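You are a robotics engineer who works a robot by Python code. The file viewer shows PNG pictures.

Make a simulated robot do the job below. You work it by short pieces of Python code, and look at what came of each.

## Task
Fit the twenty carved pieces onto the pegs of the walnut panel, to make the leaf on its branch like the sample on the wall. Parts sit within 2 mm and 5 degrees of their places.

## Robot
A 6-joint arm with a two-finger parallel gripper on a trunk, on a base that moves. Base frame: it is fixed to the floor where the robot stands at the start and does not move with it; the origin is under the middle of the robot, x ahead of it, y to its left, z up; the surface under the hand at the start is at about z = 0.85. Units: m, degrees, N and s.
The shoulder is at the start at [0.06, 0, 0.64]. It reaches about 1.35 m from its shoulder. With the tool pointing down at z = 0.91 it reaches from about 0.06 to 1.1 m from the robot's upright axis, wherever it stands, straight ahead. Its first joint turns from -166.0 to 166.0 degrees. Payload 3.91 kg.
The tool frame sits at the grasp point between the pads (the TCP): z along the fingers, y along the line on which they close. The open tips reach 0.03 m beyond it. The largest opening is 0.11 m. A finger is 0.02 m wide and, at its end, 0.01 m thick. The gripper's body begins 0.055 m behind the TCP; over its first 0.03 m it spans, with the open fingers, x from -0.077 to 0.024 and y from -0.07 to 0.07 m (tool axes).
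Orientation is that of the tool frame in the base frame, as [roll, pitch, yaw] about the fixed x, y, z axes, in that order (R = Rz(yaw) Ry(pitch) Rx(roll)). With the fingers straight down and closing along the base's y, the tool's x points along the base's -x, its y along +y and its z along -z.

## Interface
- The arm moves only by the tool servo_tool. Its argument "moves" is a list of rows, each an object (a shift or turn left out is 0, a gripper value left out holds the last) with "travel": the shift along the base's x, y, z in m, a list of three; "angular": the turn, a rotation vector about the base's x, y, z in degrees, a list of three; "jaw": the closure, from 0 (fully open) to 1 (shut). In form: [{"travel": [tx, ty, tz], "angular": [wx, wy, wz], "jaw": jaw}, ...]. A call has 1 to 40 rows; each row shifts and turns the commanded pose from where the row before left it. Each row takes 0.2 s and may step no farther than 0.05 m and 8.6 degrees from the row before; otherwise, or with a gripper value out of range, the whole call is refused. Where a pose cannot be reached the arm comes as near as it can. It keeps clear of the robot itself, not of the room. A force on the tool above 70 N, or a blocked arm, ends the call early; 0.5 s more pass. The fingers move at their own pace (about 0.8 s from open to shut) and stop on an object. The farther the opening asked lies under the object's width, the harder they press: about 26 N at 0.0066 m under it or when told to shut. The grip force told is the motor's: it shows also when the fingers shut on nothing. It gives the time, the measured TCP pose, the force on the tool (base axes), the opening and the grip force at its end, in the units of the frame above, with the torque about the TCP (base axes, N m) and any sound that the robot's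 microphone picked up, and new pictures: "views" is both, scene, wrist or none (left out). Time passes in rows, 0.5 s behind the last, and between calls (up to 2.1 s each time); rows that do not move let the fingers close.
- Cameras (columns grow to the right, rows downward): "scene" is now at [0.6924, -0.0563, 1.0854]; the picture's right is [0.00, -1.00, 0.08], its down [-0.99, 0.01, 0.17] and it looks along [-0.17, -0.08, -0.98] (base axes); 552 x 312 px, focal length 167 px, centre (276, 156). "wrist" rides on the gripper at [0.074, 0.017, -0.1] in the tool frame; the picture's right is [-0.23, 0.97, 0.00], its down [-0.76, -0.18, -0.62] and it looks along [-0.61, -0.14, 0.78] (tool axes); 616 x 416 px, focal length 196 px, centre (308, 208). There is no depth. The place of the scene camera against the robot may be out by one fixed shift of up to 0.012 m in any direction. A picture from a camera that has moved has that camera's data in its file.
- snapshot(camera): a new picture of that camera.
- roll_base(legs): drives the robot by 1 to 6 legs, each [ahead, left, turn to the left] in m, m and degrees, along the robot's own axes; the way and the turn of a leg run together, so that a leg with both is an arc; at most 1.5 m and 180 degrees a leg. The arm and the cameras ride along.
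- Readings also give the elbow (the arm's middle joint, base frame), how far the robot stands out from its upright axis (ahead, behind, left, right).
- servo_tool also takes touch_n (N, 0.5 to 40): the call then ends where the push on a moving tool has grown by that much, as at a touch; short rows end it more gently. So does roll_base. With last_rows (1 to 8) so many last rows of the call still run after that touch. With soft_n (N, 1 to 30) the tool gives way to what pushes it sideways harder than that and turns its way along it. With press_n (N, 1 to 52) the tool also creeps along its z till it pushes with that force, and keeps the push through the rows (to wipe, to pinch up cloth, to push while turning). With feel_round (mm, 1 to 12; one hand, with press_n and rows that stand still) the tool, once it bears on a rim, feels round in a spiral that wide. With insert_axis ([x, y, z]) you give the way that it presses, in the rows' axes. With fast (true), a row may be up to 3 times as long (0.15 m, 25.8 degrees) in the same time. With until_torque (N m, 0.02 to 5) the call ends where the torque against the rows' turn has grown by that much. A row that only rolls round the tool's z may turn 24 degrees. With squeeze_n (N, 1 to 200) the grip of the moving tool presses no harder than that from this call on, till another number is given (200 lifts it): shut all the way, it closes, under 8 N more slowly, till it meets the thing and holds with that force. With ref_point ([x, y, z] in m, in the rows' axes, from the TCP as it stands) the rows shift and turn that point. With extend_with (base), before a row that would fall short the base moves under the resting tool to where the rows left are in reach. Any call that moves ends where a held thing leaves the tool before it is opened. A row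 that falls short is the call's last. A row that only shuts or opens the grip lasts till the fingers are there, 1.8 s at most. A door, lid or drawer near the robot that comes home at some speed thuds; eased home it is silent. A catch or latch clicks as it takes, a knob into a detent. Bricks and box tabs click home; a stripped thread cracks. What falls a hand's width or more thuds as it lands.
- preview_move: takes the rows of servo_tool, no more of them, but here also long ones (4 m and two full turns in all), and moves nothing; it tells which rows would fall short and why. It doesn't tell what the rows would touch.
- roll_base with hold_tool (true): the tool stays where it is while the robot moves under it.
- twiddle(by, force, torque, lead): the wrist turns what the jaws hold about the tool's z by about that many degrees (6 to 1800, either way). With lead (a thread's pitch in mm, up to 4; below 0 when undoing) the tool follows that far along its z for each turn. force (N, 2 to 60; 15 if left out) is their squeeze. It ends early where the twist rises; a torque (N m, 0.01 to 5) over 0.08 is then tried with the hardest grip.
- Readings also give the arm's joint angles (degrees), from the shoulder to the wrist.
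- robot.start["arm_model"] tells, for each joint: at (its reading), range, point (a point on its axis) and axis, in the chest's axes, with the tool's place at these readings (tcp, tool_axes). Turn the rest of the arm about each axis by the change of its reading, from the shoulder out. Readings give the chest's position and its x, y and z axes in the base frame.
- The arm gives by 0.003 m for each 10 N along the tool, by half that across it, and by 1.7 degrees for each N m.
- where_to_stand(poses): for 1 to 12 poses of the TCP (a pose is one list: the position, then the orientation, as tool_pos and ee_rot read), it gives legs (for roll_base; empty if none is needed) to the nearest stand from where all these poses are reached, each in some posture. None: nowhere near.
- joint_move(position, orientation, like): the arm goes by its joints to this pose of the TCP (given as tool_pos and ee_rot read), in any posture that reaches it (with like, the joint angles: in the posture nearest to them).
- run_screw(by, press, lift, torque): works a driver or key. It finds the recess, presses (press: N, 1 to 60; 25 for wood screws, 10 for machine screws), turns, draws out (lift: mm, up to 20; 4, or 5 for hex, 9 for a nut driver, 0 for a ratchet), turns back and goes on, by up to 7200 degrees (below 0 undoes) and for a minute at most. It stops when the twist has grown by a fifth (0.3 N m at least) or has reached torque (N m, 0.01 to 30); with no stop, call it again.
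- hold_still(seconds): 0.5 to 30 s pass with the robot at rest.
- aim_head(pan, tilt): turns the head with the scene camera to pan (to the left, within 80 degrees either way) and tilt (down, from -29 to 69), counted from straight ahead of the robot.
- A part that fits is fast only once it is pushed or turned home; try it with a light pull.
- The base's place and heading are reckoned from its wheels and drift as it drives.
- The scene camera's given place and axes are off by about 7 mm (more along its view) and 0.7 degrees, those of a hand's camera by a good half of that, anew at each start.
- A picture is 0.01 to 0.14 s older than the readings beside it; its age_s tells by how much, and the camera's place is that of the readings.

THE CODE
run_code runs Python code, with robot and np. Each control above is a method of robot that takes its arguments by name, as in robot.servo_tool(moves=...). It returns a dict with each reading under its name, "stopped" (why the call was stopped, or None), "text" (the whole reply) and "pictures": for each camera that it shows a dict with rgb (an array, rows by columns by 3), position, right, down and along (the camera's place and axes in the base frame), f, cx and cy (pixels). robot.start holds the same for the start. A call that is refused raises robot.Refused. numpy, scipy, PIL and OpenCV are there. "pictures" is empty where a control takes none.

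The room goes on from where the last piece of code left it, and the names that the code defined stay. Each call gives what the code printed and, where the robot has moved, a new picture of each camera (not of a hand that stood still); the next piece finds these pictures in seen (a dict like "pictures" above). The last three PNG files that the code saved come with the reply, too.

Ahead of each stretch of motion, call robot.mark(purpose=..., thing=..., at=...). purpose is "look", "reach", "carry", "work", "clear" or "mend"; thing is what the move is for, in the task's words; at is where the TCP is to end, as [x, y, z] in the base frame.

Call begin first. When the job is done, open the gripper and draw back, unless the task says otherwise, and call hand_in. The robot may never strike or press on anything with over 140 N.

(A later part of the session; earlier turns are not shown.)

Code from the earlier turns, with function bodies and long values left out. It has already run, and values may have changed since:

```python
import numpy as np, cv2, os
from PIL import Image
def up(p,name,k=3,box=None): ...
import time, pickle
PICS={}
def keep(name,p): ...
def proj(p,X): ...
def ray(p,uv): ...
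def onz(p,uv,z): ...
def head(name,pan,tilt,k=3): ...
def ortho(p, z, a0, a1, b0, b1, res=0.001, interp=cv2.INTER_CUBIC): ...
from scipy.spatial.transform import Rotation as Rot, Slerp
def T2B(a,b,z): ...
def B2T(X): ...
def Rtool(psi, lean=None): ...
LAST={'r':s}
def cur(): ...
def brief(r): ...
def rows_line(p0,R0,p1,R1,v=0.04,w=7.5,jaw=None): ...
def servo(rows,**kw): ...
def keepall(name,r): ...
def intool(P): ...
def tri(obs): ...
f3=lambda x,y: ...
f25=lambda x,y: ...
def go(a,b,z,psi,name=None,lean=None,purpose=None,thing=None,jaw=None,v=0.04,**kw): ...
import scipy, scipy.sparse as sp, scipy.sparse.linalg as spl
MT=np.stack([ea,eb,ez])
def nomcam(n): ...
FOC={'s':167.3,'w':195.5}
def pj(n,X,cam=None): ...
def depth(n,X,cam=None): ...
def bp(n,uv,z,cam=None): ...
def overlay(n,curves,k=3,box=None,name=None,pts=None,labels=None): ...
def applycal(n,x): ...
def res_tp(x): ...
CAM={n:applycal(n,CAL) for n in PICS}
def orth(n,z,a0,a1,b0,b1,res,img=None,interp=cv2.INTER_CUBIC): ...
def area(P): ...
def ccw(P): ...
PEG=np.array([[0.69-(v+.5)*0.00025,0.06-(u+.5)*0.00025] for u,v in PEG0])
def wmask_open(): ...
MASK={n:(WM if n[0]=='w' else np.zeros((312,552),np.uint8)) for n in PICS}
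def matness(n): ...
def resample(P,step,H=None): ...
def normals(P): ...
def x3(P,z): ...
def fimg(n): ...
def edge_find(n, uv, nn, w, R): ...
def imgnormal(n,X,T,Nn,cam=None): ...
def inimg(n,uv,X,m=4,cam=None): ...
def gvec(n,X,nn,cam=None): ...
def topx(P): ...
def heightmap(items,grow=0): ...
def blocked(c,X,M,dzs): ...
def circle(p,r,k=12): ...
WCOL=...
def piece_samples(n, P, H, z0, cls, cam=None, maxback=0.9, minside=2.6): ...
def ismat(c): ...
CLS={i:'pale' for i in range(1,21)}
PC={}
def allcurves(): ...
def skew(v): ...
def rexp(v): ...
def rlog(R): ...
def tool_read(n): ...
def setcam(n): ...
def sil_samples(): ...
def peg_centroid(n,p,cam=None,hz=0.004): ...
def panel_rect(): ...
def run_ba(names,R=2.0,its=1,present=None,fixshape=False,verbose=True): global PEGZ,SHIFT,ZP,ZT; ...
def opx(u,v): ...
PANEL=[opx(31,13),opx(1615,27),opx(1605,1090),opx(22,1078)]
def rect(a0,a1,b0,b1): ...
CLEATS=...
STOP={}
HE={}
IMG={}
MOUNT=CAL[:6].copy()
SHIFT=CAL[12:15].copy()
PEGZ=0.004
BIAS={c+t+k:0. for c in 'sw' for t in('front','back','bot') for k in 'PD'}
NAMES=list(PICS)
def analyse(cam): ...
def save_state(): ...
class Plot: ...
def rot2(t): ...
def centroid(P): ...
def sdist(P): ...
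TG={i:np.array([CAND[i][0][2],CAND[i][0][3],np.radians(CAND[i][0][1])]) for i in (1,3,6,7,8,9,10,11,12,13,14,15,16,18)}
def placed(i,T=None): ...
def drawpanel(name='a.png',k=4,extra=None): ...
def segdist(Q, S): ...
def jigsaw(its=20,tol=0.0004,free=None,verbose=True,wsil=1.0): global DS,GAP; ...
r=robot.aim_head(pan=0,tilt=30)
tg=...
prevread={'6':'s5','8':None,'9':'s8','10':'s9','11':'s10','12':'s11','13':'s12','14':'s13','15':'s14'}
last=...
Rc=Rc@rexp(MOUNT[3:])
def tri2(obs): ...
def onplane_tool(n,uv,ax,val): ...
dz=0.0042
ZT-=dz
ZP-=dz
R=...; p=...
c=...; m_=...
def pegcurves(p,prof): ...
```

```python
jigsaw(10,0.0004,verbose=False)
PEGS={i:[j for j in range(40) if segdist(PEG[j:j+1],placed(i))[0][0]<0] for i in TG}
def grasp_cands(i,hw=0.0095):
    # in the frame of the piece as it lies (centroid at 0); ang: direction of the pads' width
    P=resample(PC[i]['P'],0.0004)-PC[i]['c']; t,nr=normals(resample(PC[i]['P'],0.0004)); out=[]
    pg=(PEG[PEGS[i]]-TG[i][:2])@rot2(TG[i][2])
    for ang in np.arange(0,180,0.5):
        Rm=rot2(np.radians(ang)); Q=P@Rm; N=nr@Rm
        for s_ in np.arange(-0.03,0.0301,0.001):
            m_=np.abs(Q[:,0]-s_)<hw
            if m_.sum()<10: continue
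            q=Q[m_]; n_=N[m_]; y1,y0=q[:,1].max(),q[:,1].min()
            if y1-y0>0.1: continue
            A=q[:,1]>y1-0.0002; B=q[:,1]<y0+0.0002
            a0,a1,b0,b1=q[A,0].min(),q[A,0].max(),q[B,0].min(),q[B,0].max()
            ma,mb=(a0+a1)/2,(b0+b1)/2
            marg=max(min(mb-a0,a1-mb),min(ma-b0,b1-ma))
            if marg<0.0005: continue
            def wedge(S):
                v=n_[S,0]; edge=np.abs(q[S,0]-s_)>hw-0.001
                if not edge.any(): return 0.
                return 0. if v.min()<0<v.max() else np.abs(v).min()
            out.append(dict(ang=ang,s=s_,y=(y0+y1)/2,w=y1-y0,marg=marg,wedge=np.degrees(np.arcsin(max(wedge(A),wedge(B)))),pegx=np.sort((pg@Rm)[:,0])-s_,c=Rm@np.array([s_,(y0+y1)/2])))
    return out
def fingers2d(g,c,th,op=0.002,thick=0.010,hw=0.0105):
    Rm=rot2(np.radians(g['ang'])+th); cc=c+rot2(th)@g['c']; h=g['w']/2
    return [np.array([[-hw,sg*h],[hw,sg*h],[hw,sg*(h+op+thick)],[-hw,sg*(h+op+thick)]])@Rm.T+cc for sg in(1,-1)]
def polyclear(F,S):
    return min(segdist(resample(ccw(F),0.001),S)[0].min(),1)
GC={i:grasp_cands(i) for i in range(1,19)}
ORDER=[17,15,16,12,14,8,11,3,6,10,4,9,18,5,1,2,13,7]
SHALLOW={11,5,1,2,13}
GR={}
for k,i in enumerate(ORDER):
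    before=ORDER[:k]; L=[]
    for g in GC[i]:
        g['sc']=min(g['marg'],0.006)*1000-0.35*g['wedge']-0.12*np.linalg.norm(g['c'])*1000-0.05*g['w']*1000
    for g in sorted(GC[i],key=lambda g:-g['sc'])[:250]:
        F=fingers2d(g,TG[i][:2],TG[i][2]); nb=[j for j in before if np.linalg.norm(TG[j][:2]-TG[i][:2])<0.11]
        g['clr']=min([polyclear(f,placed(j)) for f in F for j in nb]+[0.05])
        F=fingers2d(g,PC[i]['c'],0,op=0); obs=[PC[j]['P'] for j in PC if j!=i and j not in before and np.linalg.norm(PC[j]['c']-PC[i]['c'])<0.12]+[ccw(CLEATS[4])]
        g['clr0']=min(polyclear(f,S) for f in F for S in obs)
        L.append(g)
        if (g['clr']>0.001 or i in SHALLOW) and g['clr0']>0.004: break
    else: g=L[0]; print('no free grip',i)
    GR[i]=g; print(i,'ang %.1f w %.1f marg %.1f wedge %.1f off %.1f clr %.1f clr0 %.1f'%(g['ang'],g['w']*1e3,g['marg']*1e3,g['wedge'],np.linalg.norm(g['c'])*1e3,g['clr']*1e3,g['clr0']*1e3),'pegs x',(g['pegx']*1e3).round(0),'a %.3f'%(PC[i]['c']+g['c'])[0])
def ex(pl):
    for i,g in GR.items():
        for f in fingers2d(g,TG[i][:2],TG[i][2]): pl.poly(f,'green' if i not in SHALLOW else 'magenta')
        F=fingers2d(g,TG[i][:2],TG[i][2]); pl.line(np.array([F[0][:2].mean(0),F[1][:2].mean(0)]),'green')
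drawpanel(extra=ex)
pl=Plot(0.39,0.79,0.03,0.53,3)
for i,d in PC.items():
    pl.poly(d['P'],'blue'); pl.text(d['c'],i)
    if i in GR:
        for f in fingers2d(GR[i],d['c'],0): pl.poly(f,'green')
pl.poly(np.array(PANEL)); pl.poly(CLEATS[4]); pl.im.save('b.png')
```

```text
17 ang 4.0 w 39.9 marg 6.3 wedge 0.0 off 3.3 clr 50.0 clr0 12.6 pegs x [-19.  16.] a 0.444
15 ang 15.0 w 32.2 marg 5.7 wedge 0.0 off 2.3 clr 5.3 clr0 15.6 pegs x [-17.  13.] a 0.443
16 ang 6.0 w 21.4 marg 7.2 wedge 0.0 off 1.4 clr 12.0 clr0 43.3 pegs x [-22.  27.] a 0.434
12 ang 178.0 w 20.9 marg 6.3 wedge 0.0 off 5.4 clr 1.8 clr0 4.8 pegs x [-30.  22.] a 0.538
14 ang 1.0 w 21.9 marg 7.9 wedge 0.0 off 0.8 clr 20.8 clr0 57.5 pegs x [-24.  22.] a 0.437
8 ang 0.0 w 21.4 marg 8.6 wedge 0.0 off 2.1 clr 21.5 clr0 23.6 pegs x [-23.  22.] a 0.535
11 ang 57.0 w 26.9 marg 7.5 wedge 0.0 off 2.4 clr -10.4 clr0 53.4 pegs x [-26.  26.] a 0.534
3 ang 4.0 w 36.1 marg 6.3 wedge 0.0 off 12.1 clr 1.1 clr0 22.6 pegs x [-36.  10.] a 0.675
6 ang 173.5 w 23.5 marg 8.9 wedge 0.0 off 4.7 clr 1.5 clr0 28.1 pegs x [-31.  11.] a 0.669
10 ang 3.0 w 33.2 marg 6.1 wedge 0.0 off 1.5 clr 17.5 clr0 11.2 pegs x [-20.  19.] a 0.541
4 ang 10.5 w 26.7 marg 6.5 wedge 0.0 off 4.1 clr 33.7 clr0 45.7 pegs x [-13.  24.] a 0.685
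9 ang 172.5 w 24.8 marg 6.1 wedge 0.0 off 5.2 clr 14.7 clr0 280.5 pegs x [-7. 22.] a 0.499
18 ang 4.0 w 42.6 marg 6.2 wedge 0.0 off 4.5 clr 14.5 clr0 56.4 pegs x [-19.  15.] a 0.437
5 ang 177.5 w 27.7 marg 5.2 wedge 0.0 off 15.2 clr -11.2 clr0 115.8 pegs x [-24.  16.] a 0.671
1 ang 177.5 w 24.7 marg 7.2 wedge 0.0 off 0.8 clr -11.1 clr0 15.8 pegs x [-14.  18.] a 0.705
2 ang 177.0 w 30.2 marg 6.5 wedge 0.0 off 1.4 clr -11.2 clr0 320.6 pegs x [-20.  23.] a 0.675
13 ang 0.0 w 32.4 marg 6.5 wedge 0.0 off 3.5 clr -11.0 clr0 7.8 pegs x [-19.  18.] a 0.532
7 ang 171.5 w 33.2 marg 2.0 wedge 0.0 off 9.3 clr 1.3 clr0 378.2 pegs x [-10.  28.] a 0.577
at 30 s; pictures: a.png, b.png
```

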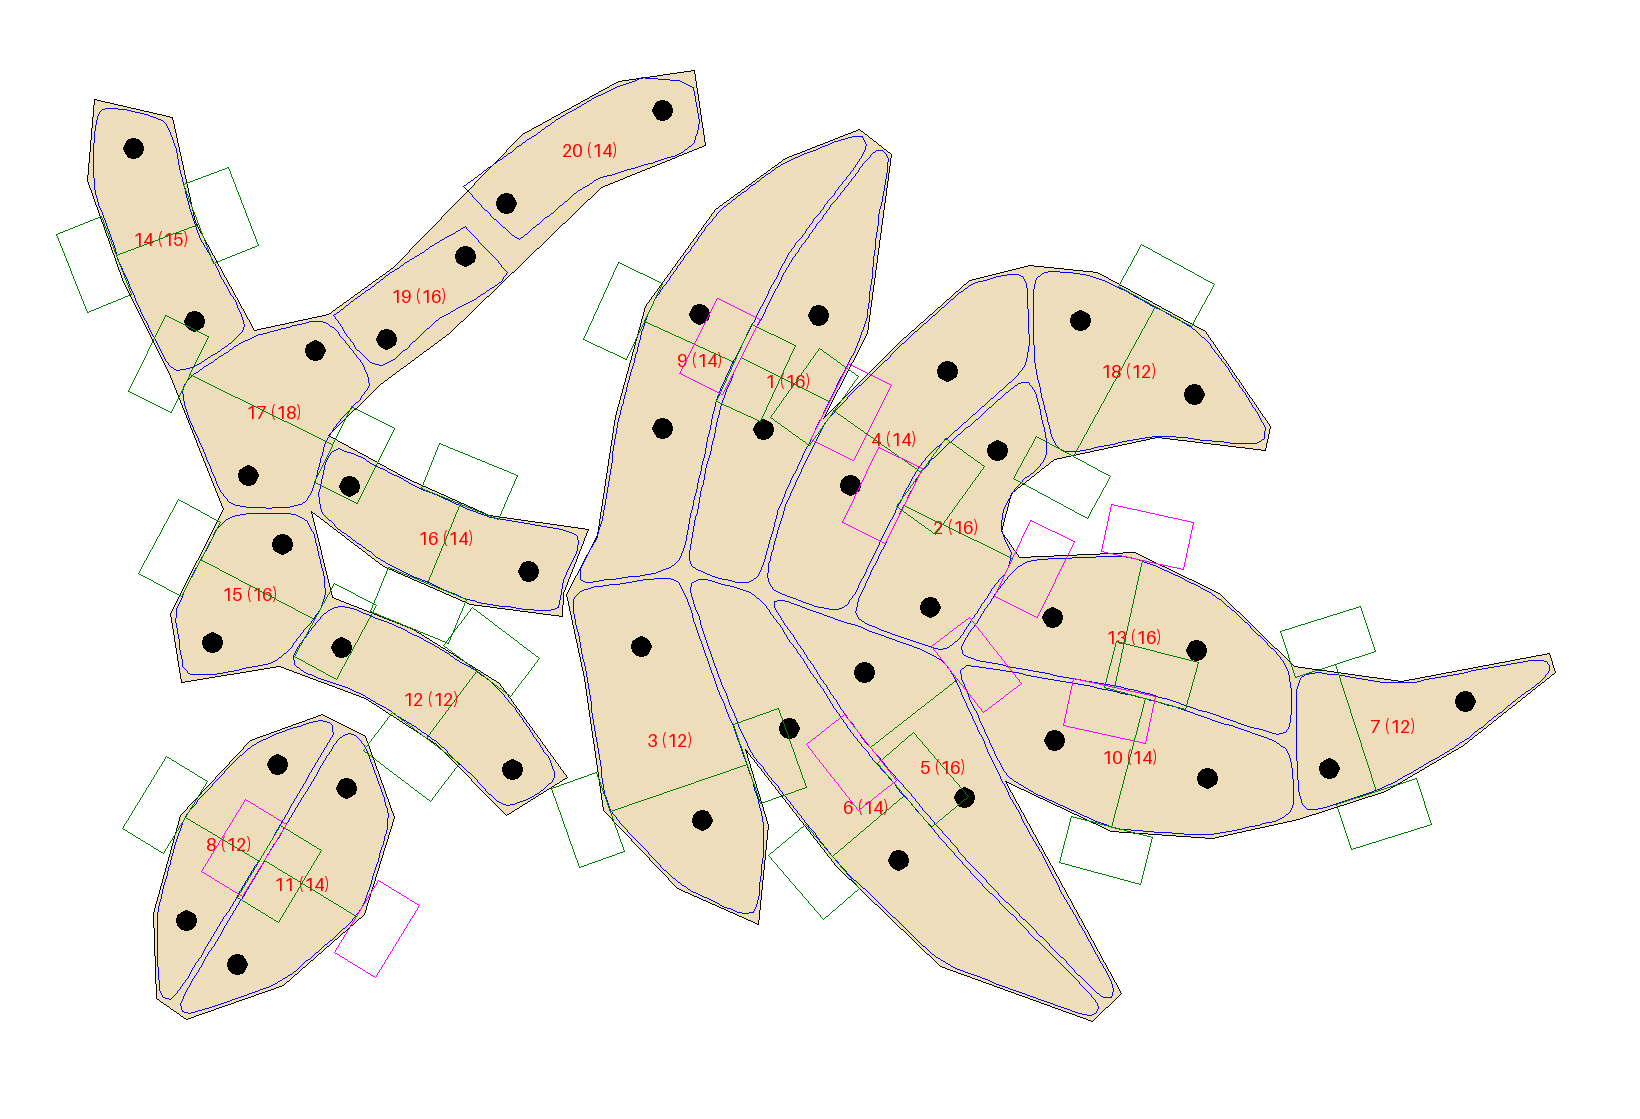

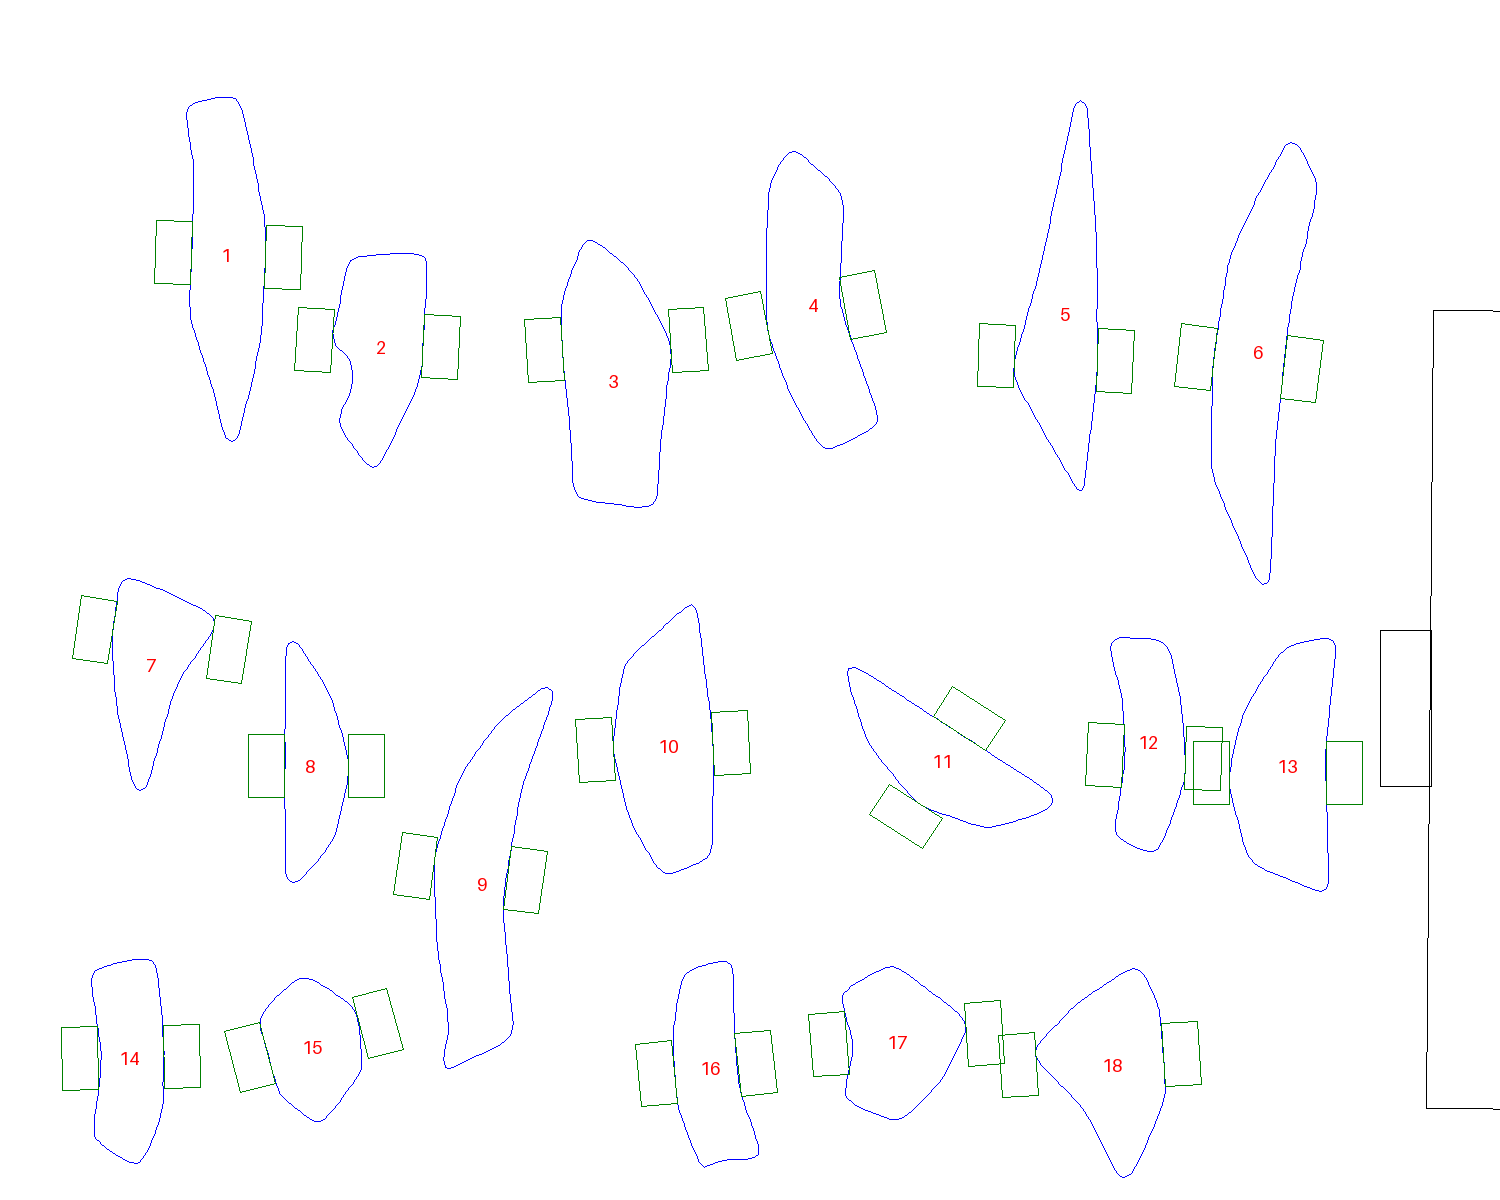

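```python
lib=r'''
def Rz(d): return rexp([0,0,np.radians(d)])
R0T=np.diag([-1.,1.,-1.])
def Rt(psi,pitch=0,roll=0):
    # pitch>0: the top of the hand leans to the tool's +x side (away from the head); roll>0: to the tool's +y side
    return Rz(psi)@R0T@rexp([0,-np.radians(pitch),0])@rexp([np.radians(roll),0,0])
def yaw_of(R): return np.degrees(np.arctan2(-R[0,1],R[1,1]))
def comp(A,B): return (A[0]+A[1]@B[0],A[1]@B[1])
def inv(A): return (-A[1].T@A[0],A[1].T)
def PL(i): return PC[i]['P']-PC[i]['c']
def target(i): return (np.r_[TG[i][:2],ZP],Rz(np.degrees(TG[i][2])))
def outline(i,T): return (x3(PL(i),0)@T[1].T+T[0])[:,:2]
def box(x0,x1,y0,y1,z0,z1): return np.array([[x,y,z] for x in(x0,x1) for y in(y0,y1) for z in(z0,z1)])
def fill_hull(m,n,X):
    X=X[depth(n,X)>0.004]
    if len(X)>2: cv2.fillConvexPoly(m,cv2.convexHull(np.round((np.clip(pj(n,X),-4000,4000)-.5)*16).astype(np.int32)),1,shift=4)
def hand_mask(n,w):
    p,R=STOP[IMG[n][0]]; m=np.zeros(PICS[n]['rgb'].shape[:2],np.uint8); h=w/2+0.0005; zt=-0.028 if n[0]=='s' else -0.06
    for sg in(1,-1):
        fill_hull(m,n,box(-.0098,.0098,sg*h,sg*(h+.0088),-.004,.030)@R.T+p); fill_hull(m,n,box(-.0102,.0102,sg*h,sg*(h+.0145),zt,.001)@R.T+p)
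    if n[0]=='w': cv2.fillPoly(m,[np.array([(30,416),(104,318),(148,258),(500,204),(528,227),(524,243),(556,270),(548,283),(616,320),(616,416)],np.int32)],1)
    return cv2.dilate(m,np.ones((5,5),np.uint8))
def piece_mask(n,i,T):
    m=np.zeros(PICS[n]['rgb'].shape[:2],np.uint8); P=PL(i)[::2]; H=PC[i]['H'][::2]
    B=x3(P,0)@T[1].T+T[0]; U=x3(P,H+0.001)@T[1].T+T[0]
    for j in range(len(P)): fill_hull(m,n,np.array([B[j],B[j-1],U[j],U[j-1]]))
    if (depth(n,U)>0.004).all(): cv2.fillPoly(m,[np.round((np.clip(pj(n,U),-4000,4000)-.5)*16).astype(np.int32)],1,shift=4)
    return cv2.dilate(m,np.ones((7,7),np.uint8))
def edge_any(n,uv,nn,R):
    ss=np.arange(-R-2.5,R+2.51,0.25); tt=np.stack([-nn[:,1],nn[:,0]],1); prof=0
    for o in (-0.7,0,0.7):
        q=(uv[:,None,:]+ss[None,:,None]*nn[:,None,:]+o*tt[:,None,:]-0.5).astype(np.float32)
        prof=prof+cv2.remap(fimg(n),q[...,0],q[...,1],cv2.INTER_CUBIC,borderMode=cv2.BORDER_REPLICATE)/3
    Dv=np.zeros_like(prof); Dv[:,3:-3]=0.5*(prof[:,:-6]-prof[:,6:])+0.5*(prof[:,1:-5]-prof[:,5:-1])
    D=np.sqrt((Dv**2).sum(-1)+3*((Dv-Dv.mean(-1,keepdims=True))**2).sum(-1))
    pk=np.zeros_like(D,bool); pk[:,1:-1]=(D[:,1:-1]>=D[:,:-2])&(D[:,1:-1]>D[:,2:]); pk[:,np.abs(ss)>R]=False
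    pk&=D>0.6*scipy.ndimage.maximum_filter1d(D,15,axis=1)
    sc=np.where(pk,np.sqrt(D)*np.exp(-0.5*(ss/(R+0.3))**2)[None],0); k=np.clip(sc.argmax(1),9,len(ss)-10); i=np.arange(len(uv))
    a,b,c=D[i,k-1],D[i,k],D[i,k+1]
    return ss[k]+0.25*np.clip(0.5*(a-c)/np.minimum(a-2*b+c,-1e-6),-1,1),np.where(sc.max(1)>0,b,0),prof[i,k-7],prof[i,k+7]
DZS=np.arange(0.001,0.034,0.001)
def piece_meas(n,i,T,R,Mo=None):
    c,Rc=CAM[n]; cl=(T[1].T@(c-T[0]),T[1].T@Rc); P=PL(i); out=[]
    if depth(n,T[0])<0.005: return out
    Ms=None
    for ty,idx,X,uv,nn,sc in piece_samples(n,P,PC[i]['H'],0.,CLS[i],cam=cl,maxback=1.4):
        Xw=X@T[1].T+T[0]; g=gvec(n,Xw,nn); ok=np.linalg.norm(g,axis=1)>450
        if Mo is not None: ok&=~blocked(c,Xw,Mo,DZS)
        if ty=='bot':
            o_=np.array([0.55,0.,0]); Ms=heightmap([(P+o_[:2],PC[i]['H'].min())],-1); ok&=~blocked(cl[0]+o_,X+o_,Ms,DZS[:18])
        if not ok.any(): continue
        o,st,ci,co=edge_any(n,uv[ok],nn[ok],R); good=st>14
        if ty=='front': good&=ci.sum(1)>co.sum(1)+15
        if ty=='back': good&=(ismat(ci)<0.03)|(ci[:,0]>200)
        r=-o+BIAS[n[0]+ty+('P' if CLS[i]=='pale' else 'D')]
        w=good*np.sqrt(np.minimum(1,sc[ok]*0.0015/1.5))/(0.3 if ty=='bot' else 0.2)*np.minimum(1,st/40)
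        out.append((n,ty,i,Xw[ok],g[ok],r,w,uv[ok]+o[:,None]*nn[ok]))
    return out
def static_items(skip=()):
    it={i:(outline(i,POSE[i]),POSE[i][0][2]+PC[i]['H'].max()+0.002) for i in POSE if i not in skip}
    it['panel']=(panel_rect(),ZP-0.0005)
    for k,C in enumerate(CLEATS): it['c%d'%k]=(C,ZT+0.012)
    return it
def static_meas(n,R,skip=()):
    c,_=CAM[n]; it=static_items(skip); out=[]; onp=[i for i in POSE if i not in skip and POSE[i][0][2]>ZP-0.005]
    so,sP,sN,sfree=SILS; gone=[j for i in onp for j in PEGS[i]]
    Mp=heightmap([v for k,v in it.items() if k in POSE],4); Mq=np.maximum(Mp,heightmap([(circle(p,0.004),ZP+0.009) for p in PEG]))
    X=x3(sP,ZP)
    with np.errstate(all='ignore'): uv,nn,sc=imgnormal(n,X,x3(so[:,6:8],0),x3(sN,0)); g=gvec(n,X,nn)
    gn=(g[:,:2]*sN).sum(1); ok=inimg(n,uv,X)&(gn*sfree>3.5)&(gn>300)&~blocked(c,X,Mq,DZS-0.001)
    if ok.sum()>3:
        o,st,ci,co=edge_find(n,uv[ok],nn[ok],np.tile([.6,.7,.25],(ok.sum(),1)),R)
        out.append((n,'sil',0,X[ok],g[ok],-o+BIAS[n[0]+'sil'],(st>15)*np.sqrt(np.minimum(1,sc[ok]*0.0015/1.5))/0.15,uv[ok]+o[:,None]*nn[ok]))
    if R<2.6:
        for j,p in enumerate(PEG):
            if j in gone or depth(n,np.r_[p,ZP])<0.02 or blocked(c,np.r_[p,ZP][None],Mp,DZS)[0]: continue
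            m=peg_centroid(n,p)
            if m is None: continue
            X=np.tile(np.r_[p,ZP+PEGZ],(2,1)); g=gvec(n,X,np.eye(2)); out.append((n,'peg',j,X,g,pj(n,X)[0]-m,1/np.maximum(0.2,0.00015*np.linalg.norm(g,axis=1)),np.tile(m,(2,1))))
    for i in POSE:
        if i in skip or i in UNSURE: continue
        cc=POSE[i][0]
        if np.linalg.norm(cc-c)>0.3 or depth(n,cc)<0.01: continue
        ms=piece_meas(n,i,POSE[i],R,heightmap([v for k,v in it.items() if k!=i],2))
        out+=[(a,b,c_,X,g,r,w*(0.5 if i in onp else 1),m) for a,b,c_,X,g,r,w,m in ms if not(i in onp and b=='bot')]
    return out
def solve6(ms,cen,sign,R,prior_r,prior_w):
    A=np.vstack([sign*np.hstack([m[4],np.cross(m[3]-cen,m[4])]) for m in ms]+[np.zeros((0,6))]); r=np.concatenate([m[5] for m in ms]+[[]]); w0=np.concatenate([m[6] for m in ms]+[[]]); x=np.zeros(6)
    for k in range(6):
        w=w0/np.sqrt(1+((r+A@x)/(0.22*R*(2 if k<2 else 1)))**2)*0.4
        Hh=(A*w[:,None]**2).T@A+np.diag(prior_w**2); x=-np.linalg.solve(Hh,(A*w[:,None]**2).T@r+prior_w**2*prior_r)
    e=(r+A@x)[w0>0]
    return x,np.sqrt(np.diag(np.linalg.inv(Hh))),len(e),(1.48*np.median(abs(e)) if len(e) else 0)
MEAS={}
def ns(k): return [n for n in('s'+k,'w'+k) if n in PICS]
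def track_tool(k,held=None,skip=(),Rs=(6,3,2,1.5),hk='h16'):
    N=ns(k); T0=tool_read(N[0]); STOP[k]=T0
    for n in N: IMG[n]=(k,'w' if n[0]=='w' else hk); setcam(n)
    skip=tuple(skip)+((held[0],) if held else ())
    for R in Rs:
        ms=[]
        for n in N:
            MASK[n]=hand_mask(n,PICS[n]['gw'])
            if held: MASK[n]|=piece_mask(n,held[0],comp(STOP[k],held[1]))
            ms+=static_meas(n,R,skip)
        p,Rk=STOP[k]; x,sd,cnt,mad=solve6(ms,p,-1,R,np.r_[p-T0[0],rlog(Rk@T0[1].T)],1/np.r_[[.0006]*3,[.0012]*3])
        STOP[k]=(p+x[:3],rexp(x[3:])@Rk)
        for n in N: setcam(n)
    MEAS[k]=ms; p,Rk=STOP[k]
    print('tool',(p*1000).round(2),'-read',((p-T0[0])*1000).round(2),np.degrees(rlog(Rk@T0[1].T)).round(2),'sd',(sd[:3]*1000).round(2),'n',cnt,'mad %.2f'%mad)
    return STOP[k]
def track_piece(k,i,T0,sig=(.002,.002,.0005,1,1,3),Rs=(6,4,2.5,1.5,1.2),T=None,types=('front','back','bot')):
    T=T0 if T is None else T; N=ns(k); Mo=heightmap(list(static_items((i,)).values()),1); pw=1/np.r_[sig[:3],np.radians(sig[3:])]
    for n in N: MASK[n]=hand_mask(n,PICS[n]['gw'])
    for R in Rs:
        ms=[m for n in N for m in piece_meas(n,i,T,R,Mo) if m[1] in types]
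        x,sd,cnt,mad=solve6(ms,T[0],1,R,np.r_[T[0]-T0[0],rlog(T[1]@T0[1].T)],pw); T=(T[0]+x[:3],rexp(x[3:])@T[1])
    MEAS[k]=MEAS.get(k,[])+ms
    print('piece',i,'-expected',((T[0]-T0[0])*1000).round(2),np.degrees(rlog(T[1]@T0[1].T)).round(2),'sd',(sd[:3]*1000).round(2),np.degrees(sd[3:]).round(2),'n',cnt,'mad %.2f'%mad)
    return T
def show(k,i=None,T=None,name='a.png',extra=()):
    ims=[]
    for n in ns(k):
        cv=list(extra)
        if i is not None: cv+=[(x3(PL(i),0)@T[1].T+T[0],'cyan',True),(x3(PL(i),PC[i]['H'])@T[1].T+T[0],'red',True)]
        pts=[(m[7][(m[6]>0)&(abs(m[5])<0.5)],'lime') for m in MEAS.get(k,[]) if m[0]==n]+[(m[7][(m[6]>0)&(abs(m[5])>=0.5)],'magenta') for m in MEAS.get(k,[]) if m[0]==n]
        ims.append(overlay(n,cv,k=3,box=(130,10,410,312) if n[0]=='s' else (170,0,450,302),pts=pts))
    Image.fromarray(np.hstack([np.array(m) for m in ims])).save(name)
# ---- motion
HAND={'head':np.vstack([box(-.122,-.095,-.032,.032,-.15,-.10),box(-.075,-.035,-.032,.032,-.04,-.010)]),'body':np.vstack([box(-.024,.024,-.07,.07,-.085,-.055),box(-.04,.04,-.066,.066,-.15,-.085)]),'cam':box(.05,.10,-.015,.045,-.135,-.08),'wrist':np.vstack([x3(circle(np.zeros(2),.075,16),z) for z in(-.16,-.28)])}
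def clearance(T):
    best=(1,'')
    for k,X in HAND.items():
        W=X@T[1].T+T[0]; a,b,z=W.T
        d={'back':0.7865+0.008*b-a,'side':b+0.423,'sample':np.maximum.reduce([0.742-a,0.977-z,b-0.08,-0.332-b]),'low':z-0.893}
        for nm,(oa,ob,orad,oz) in OBST.items(): d[nm]=np.maximum(np.hypot(np.maximum(abs(a-oa)-orad,0),np.maximum(ob-b,0)),z-oz)
        for nm,v in d.items():
            if v.min()<best[0]: best=(round(float(v.min()),4),k+'/'+nm)
    return best
def arc(T0,T1,dpsi=None,h0=0.04,h1=0.04,via=None,rot=(0.1,0.9),v=0.042,w=8.0,ramp=3.0,u0=None,u1=None):
    p0,p1=T0[0],T1[0]; up_=np.array([0,0,1.]); u0=up_ if u0 is None else u0; u1=up_ if u1 is None else u1
    C=[p0,p0+u0*h0*0.6,p0+u0*h0*1.25]+([np.array(q) for q in via] if via else [])+[p1+u1*h1*1.25,p1+u1*h1*0.6,p1]; C=np.array(C); m=len(C)
    kn=np.r_[[0]*3,np.linspace(0,1,m-2),[1]*3]; u=np.linspace(0,1,1201); P=scipy.interpolate.BSpline(kn,C,3)(u)
    y0=yaw_of(T0[1]); y1=yaw_of(T1[1]); d=(y1-y0+180)%360-180
    if dpsi is not None: d+=360*round((dpsi-d)/360)
    L0=Rz(-y0)@T0[1]; L1=Rz(-y1)@T1[1]; dl=rlog(L1@L0.T)
    s=np.r_[0,np.cumsum(np.linalg.norm(np.diff(P[:,:2],axis=0),axis=1)+0.15*abs(np.diff(P[:,2]))+1e-9)]; s/=s[-1]
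    f=np.clip((s-rot[0]*0.15)/(1-(rot[0]+1-rot[1])*0.15),0,1); f=scipy.ndimage.gaussian_filter1d(f,12,mode='nearest'); f=(f-f[0])/(f[-1]-f[0])
    ang=np.hypot(d,np.degrees(np.linalg.norm(dl)))
    ds=np.linalg.norm(np.diff(P,axis=0),axis=1); S=np.r_[0,np.cumsum(ds)]; Sm=(S[1:]+S[:-1])/2
    vl=np.minimum(v,np.minimum(np.sqrt(2*Sm*v/ramp)+0.002,np.sqrt(2*(S[-1]-Sm)*v/ramp*0.6)+0.001))
    tau=np.r_[0,np.cumsum(np.maximum(ds/vl,np.diff(f)*ang/w))]; N=max(2,int(np.ceil(tau[-1]))); uu=np.interp(np.linspace(0,tau[-1],N+1),tau,u)
    return [(np.array([np.interp(x,u,P[:,j]) for j in range(3)]),Rz(y0+d*np.interp(x,u,f))@rexp(dl*np.interp(x,u,f))@L0) for x in uu]
def line(T0,T1,n):
    d=rlog(T1[1]@T0[1].T); return [(T0[0]+(T1[0]-T0[0])*x,rexp(d*x)@T0[1]) for x in np.linspace(0,1,n+1)]
def torows(path): return [{'travel':(MT.T@(B[0]-A[0])).tolist(),'angular':np.degrees(MT.T@rlog(B[1]@A[1].T)).tolist()} for A,B in zip(path[:-1],path[1:])]
def jawof(w): return float(np.clip(1-w/0.11,0,1))
CNT=[16]
def run(path,jaws=None,pics=True,still=0,pre=(),**kw):
    global CMD
    rows=torows(path)
    for j,v in (jaws or {}).items(): rows[j]['jaw']=v
    rows=list(pre)+rows+[{} for _ in range(still)]
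    for x in rows: x.setdefault('travel',[0,0,0])
    cl=min(clearance(T) for T in path)
    if cl[0]<0.003: raise Exception('clearance %s'%(cl,))
    r=robot.servo_tool(moves=rows,views='both' if pics else 'none',**kw); LAST['r']=r; brief(r); CMD=path[-1]; k=None
    if r['stopped']: print('   !! commanded pose unsure'); CMD=(MT@np.array(r['tool_pos']),MT@Rot.from_euler('xyz',r['ee_rot'],degrees=True).as_matrix())
    if pics: CNT[0]+=1; k=str(CNT[0]); keepall(k,r)
    print('   rows',len(rows),'pic',k,'clear',cl,'F(abz)',(MT@np.array(r['contact_force'])).round(1),'T(abz)',(MT@np.array(r['wrist_torque'])).round(2))
    return k
def mark(purpose,thing,T): robot.mark(purpose=purpose,thing=thing,at=(MT.T@T[0]).round(4).tolist())
def grasp_pose(i,psi,tip,pitch=0,roll=0):
    g=GR[i]; R=POSE[i][1]@Rt(psi,pitch,roll); q=POSE[i][0]+POSE[i][1]@np.r_[g['c'],tip]
    return (q-R@np.array([0,0,0.030]),R)
def delta(A,B): return ((A[0]-B[0])*1000).round(2),np.degrees(rlog(A[1]@B[1].T)).round(2)
'''
import scipy.interpolate
open('lib3.py','w').write(lib); exec(lib)
POSE={i:(np.r_[PC[i]['c'],ZT],np.eye(3)) for i in PC}; UNSURE={19,20}; SILS=sil_samples()
print('candle top',tri2([('s12',f3(5,125)),('s4',f3(560,383))]),'base',bp('s12',np.array(f3(410,250)),0.875))
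print('blade base',tri2([('s12',f3(300,640)),('w12',f25(1145,280))]),'blade top',bp('w12',np.array(f25(1385,290)),0.96),tri2([('w12',f25(1385,290)),('s4',f3(520,568))]))
print('spindle base',tri2([('s13',f3(365,485)),('s4',f3(690,232))]),'top',tri2([('s4',f3(425,160)),('w0',f25(1535,628))]))
keep('s16t',PICS['s16']); keep('w16t',PICS['w15'])
for n in('s16t','w16t'): PICS[n].update({k:PICS['s16'][k] for k in('tp','rpy','gw')})
t0=time.time(); T=track_tool('16t'); print(delta(T,STOP['15']),time.time()-t0); track_piece('16t',12,POSE[12]); show('16t',12,POSE[12])
print(Rt(0,10,0)[:,2],Rt(0,0,10)[:,2],yaw_of(Rt(30,10,0)))
```

```text
candle top (array([0.50585763, 0.57378406, 0.94336439]), [[-4.6, -2.7], [0.6, 0.3]]) base [0.50502034 0.57689774 0.875     ]
blade base (array([0.37379277, 0.57297487, 0.86288784]), [[0.1, 0.0], [0.1, 0.0]]) blade top [0.35867543 0.55892521 0.96      ] (array([0.35811571, 0.57871961, 0.94870921]), [[5.8, 4.4], [2.1, 0.7]])
spindle base (array([0.61123242, 0.57031282, 0.87562446]), [[-0.6, 0.2], [0.2, -0.1]]) top (array([0.60844174, 0.58095052, 1.0134051 ]), [[-2.3, -1.1], [-2.4, -1.8]])
tool [558.96 172.02 988.04] -read [-0.06  0.36  0.34] [-0.05 -0.05 -0.15] sd [0.04 0.03 0.02] n 3254 mad 0.11
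(array([ 0.01, -0.01, -0.01]), array([0., 0., 0.])) 1.591740608215332
piece 12 -expected [-0.08  0.02  0.07] [ 0.06  0.2  -0.16] sd [0.14 0.18 0.22] [0.92 0.41 0.22] n 153 mad 0.14
[ 0.17364818  0.         -0.98480775] [ 0.         -0.17364818 -0.98480775] 29.999999999999996
at 30 s; pictures: a.png
```

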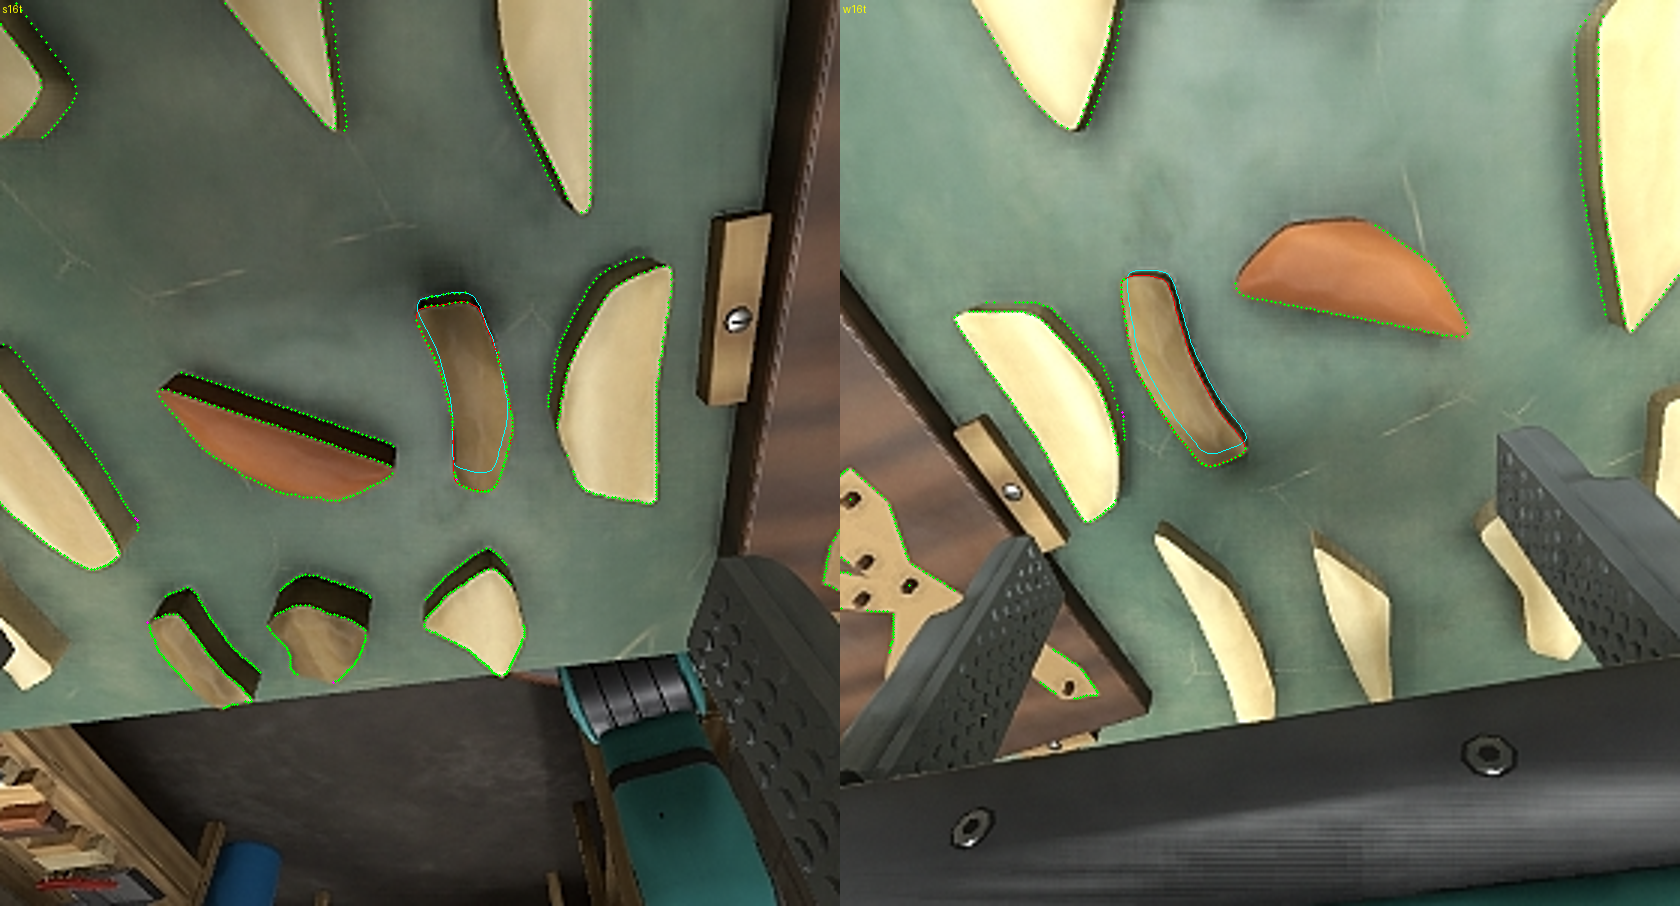

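```python
for n in('s16t','w16t'): del PICS[n]
OBST={'blade+candle':(0.43,0.556,0.14,0.975),'spindle':(0.62,0.556,0.07,1.04)}
psis={'9':0,'10':0,'11':10,'12':30,'13':20,'14':0,'15':-10}
C=STOP['8']; E=[np.zeros(6)]
for k in psis:
    pr,Rr=tool_read(prevread[k]); C=(C[0]+np.array(tg[k])-pr,Rt(psis[k])@Rr.T@C[1]); E.append(np.r_[STOP[k][0]-C[0],rlog(STOP[k][1]@C[1].T)])
E=np.array(E); mu=E.mean(0); print(((E-mu)*[1e3,1e3,1e3,57.3,57.3,57.3]).round(2))
CMD=(C[0]+mu[:3],rexp(mu[3:])@C[1]); print(CMD[0],yaw_of(CMD[1]))
NAME={17:'fork piece of the branch',15:'butt piece of the branch',16:'leaf stalk piece',12:'lower twig piece',14:'upper left branch piece',19:'short branch piece',20:'branch end piece',8:'left half of the bud',11:'right half of the bud'}
for i in range(1,21): NAME.setdefault(i,'leaf piece %d'%i)
i=17; G=grasp_pose(i,GR[i]['ang'],0.0095)
mark('reach',NAME[i],G)
path=arc(CMD,G,h0=0.0,h1=0.04)
k=run(path,{0:jawof(GR[i]['w']+0.009)},still=1)
T=track_tool(k); print('err',delta(T,G)); show(k,i,POSE[i])
```

```text
[[ 0.36 -0.66  0.05  0.2   0.03  0.02]
 [-0.87  0.48 -0.14  0.04 -0.05  0.12]
 [ 0.57  0.4  -0.82 -0.15 -0.2   0.14]
 [-0.05 -0.24  0.63  0.17 -0.01 -0.2 ]
 [ 0.31  0.16  0.57 -0.02  0.17  0.1 ]
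 [-0.02  0.27 -0.14 -0.08  0.15  0.02]
 [ 0.13 -1.19  0.7  -0.05 -0.11 -0.07]
 [-0.43  0.78 -0.85 -0.1   0.02 -0.13]]
[0.55938217 0.17125981 0.9888965 ] -9.91871673990674
t 32.0 abz [0.4443 0.2276 0.8907] psi 4.1 rp [-179.9, 0.0] F [0.7, -0.2, -0.5] T [-0.01, 0.04, 0.01] w 0.0484 g 0.1 stop None J [-3.1, -13.8, 0.0, 122.3, -0.1, 71.4, 23.4] out 0.613
   > joints allow a turn about the tool's z of: [150.0, -190.0]
   rows 9 pic 17 clear (0.0064, 'head/low') F(abz) [ 0.7  0.1 -0.5] T(abz) [-0.03  0.03  0.01]
tool [444.66 227.44 890.24] -read [ 0.38 -0.12 -0.46] [-0.03 -0.01  0.  ] sd [0.02 0.02 0.02] n 1483 mad 0.22
err (array([ 0.93, -0.34,  0.89]), array([-0.13, -0.02,  0.1 ]))
at 32 s; pictures: scene, wrist, a.png
```

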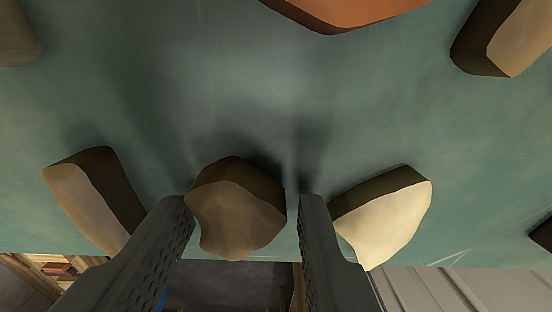

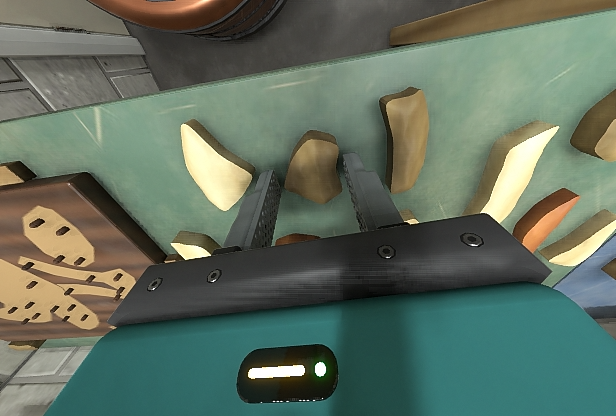

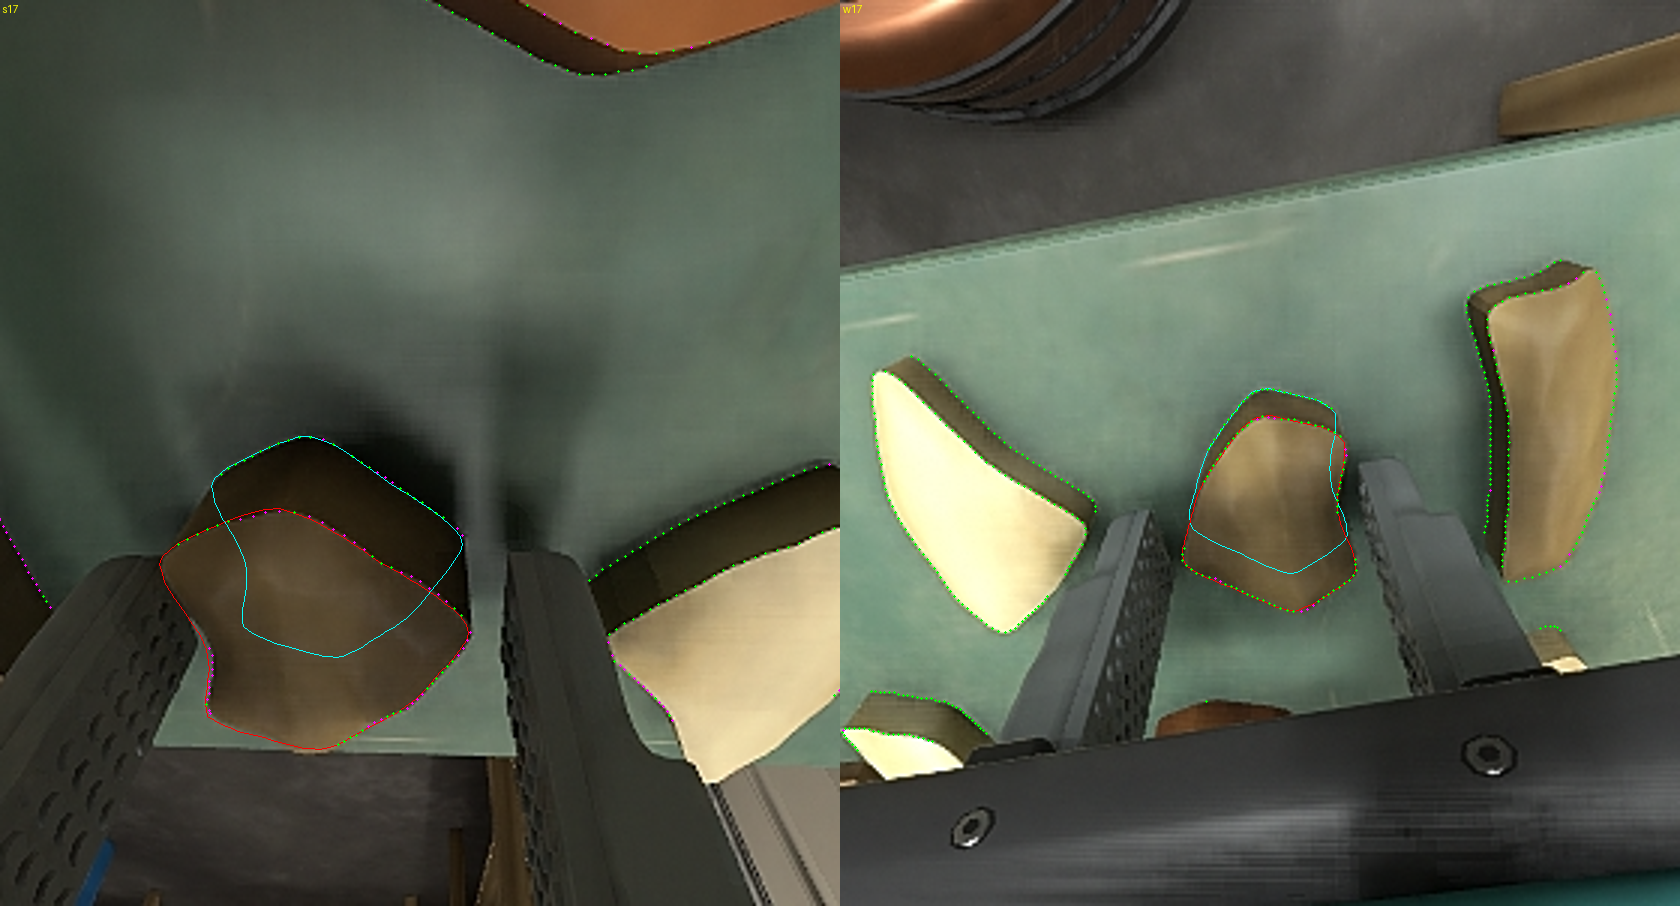

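```python
for n in ns(k): MASK[n]=hand_mask(n,PICS[n]['gw']); NAMES.append(n)
def regauge():
    # keep the table at its height; the fingertips then lie at z = 0.030 of the tool
    global ZT,ZP
    d=ZT-0.84985; ZT-=d; ZP-=d
    for h in HE: HE[h]=(HE[h][0]+[0,0,d],HE[h][1])
    for kk in STOP: p,R=STOP[kk]; STOP[kk]=(p-R[:,2]*d-np.array([0,0,d]),R)
    for n in NAMES: setcam(n)
h0=HE['h16']; w0=HE['w']; sh0=SHIFT.copy()
run_ba(NAMES,1.5,2); regauge(); print(delta(HE['h16'],h0),delta(HE['w'],w0),(SHIFT-sh0)*1000)
jigsaw(10,0.0004,verbose=False); SILS=sil_samples(); POSE={i:(np.r_[PC[i]['c'],ZT],np.eye(3)) for i in PC}
mark('reach',NAME[i],G)
k=run([CMD],pre=[{'jaw':1.0}],still=1)
T=track_tool(k,held=(i,comp(inv(STOP['17']),POSE[i]))); Tp=track_piece(k,i,POSE[i]); HAND_T=comp(inv(T),Tp); show(k,i,Tp)
print(HAND_T[0]*1000,GR[i]['w'])
```

```text
R 1.5 ZT 0.8527 ZP 0.8709 pz 0.0031 {'sbackD': 0.12, 'sbackP': 0.11, 'sbotD': 0.12, 'sbotP': 0.14, 'sfrontD': 0.14, 'sfrontP': 0.12, 'speg': 0.1, 'ssil': 0.08, 'wbackD': 0.13, 'wbackP': 0.15, 'wbotD': 0.11, 'wbotP': 0.15, 'wfrontD': 0.13, 'wfrontP': 0.14, 'wpeg': 0.12, 'wsil': 0.09} {'s': np.float64(167.3), 'w': np.float64(195.5)}
R 1.5 ZT 0.8531 ZP 0.8714 pz 0.0031 {'sbackD': 0.13, 'sbackP': 0.11, 'sbotD': 0.12, 'sbotP': 0.14, 'sfrontD': 0.13, 'sfrontP': 0.12, 'speg': 0.1, 'ssil': 0.08, 'wbackD': 0.13, 'wbackP': 0.15, 'wbotD': 0.11, 'wbotP': 0.14, 'wfrontD': 0.12, 'wfrontP': 0.14, 'wpeg': 0.11, 'wsil': 0.09} {'s': np.float64(167.3), 'w': np.float64(195.5)}
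(array([-0.09,  0.04, -0.96]), array([ 0.02, -0.01,  0.01])) (array([-0.11, -0.1 ,  0.03]), array([-0.,  0.,  0.])) [-0.01532637  0.00897991 -0.93545459]
t 33.2 abz [0.4445 0.2277 0.8905] psi 4.1 rp [-179.8, -0.1] F [-0.8, 0.3, 0.2] T [-0.01, 0.01, 0.01] w 0.0404 g 25.8 stop None J [-3.1, -13.7, 0.0, 122.2, -0.1, 71.5, 23.4] out 0.613
   > mean force: [0.13, -0.13, -0.23]
   > joints allow a turn about the tool's z of: [150.0, -190.0]
   rows 2 pic 18 clear (0.0064, 'head/low') F(abz) [-0.9 -0.1  0.2] T(abz) [-0.01  0.    0.01]
tool [444.9  227.5  890.15] -read [ 0.36 -0.18 -0.35] [ 0.03  0.01 -0.01] sd [0.02 0.02 0.02] n 1321 mad 0.17
piece 17 -expected [ 0.26 -0.1  -0.  ] [-0.23 -0.04 -0.61] sd [0.09 0.1  0.07] [0.28 0.2  0.33] n 164 mad 0.23
[ 1.82741951  3.53916706 40.29192843] 0.03985066790239465
at 33 s; pictures: scene, wrist, a.png
```

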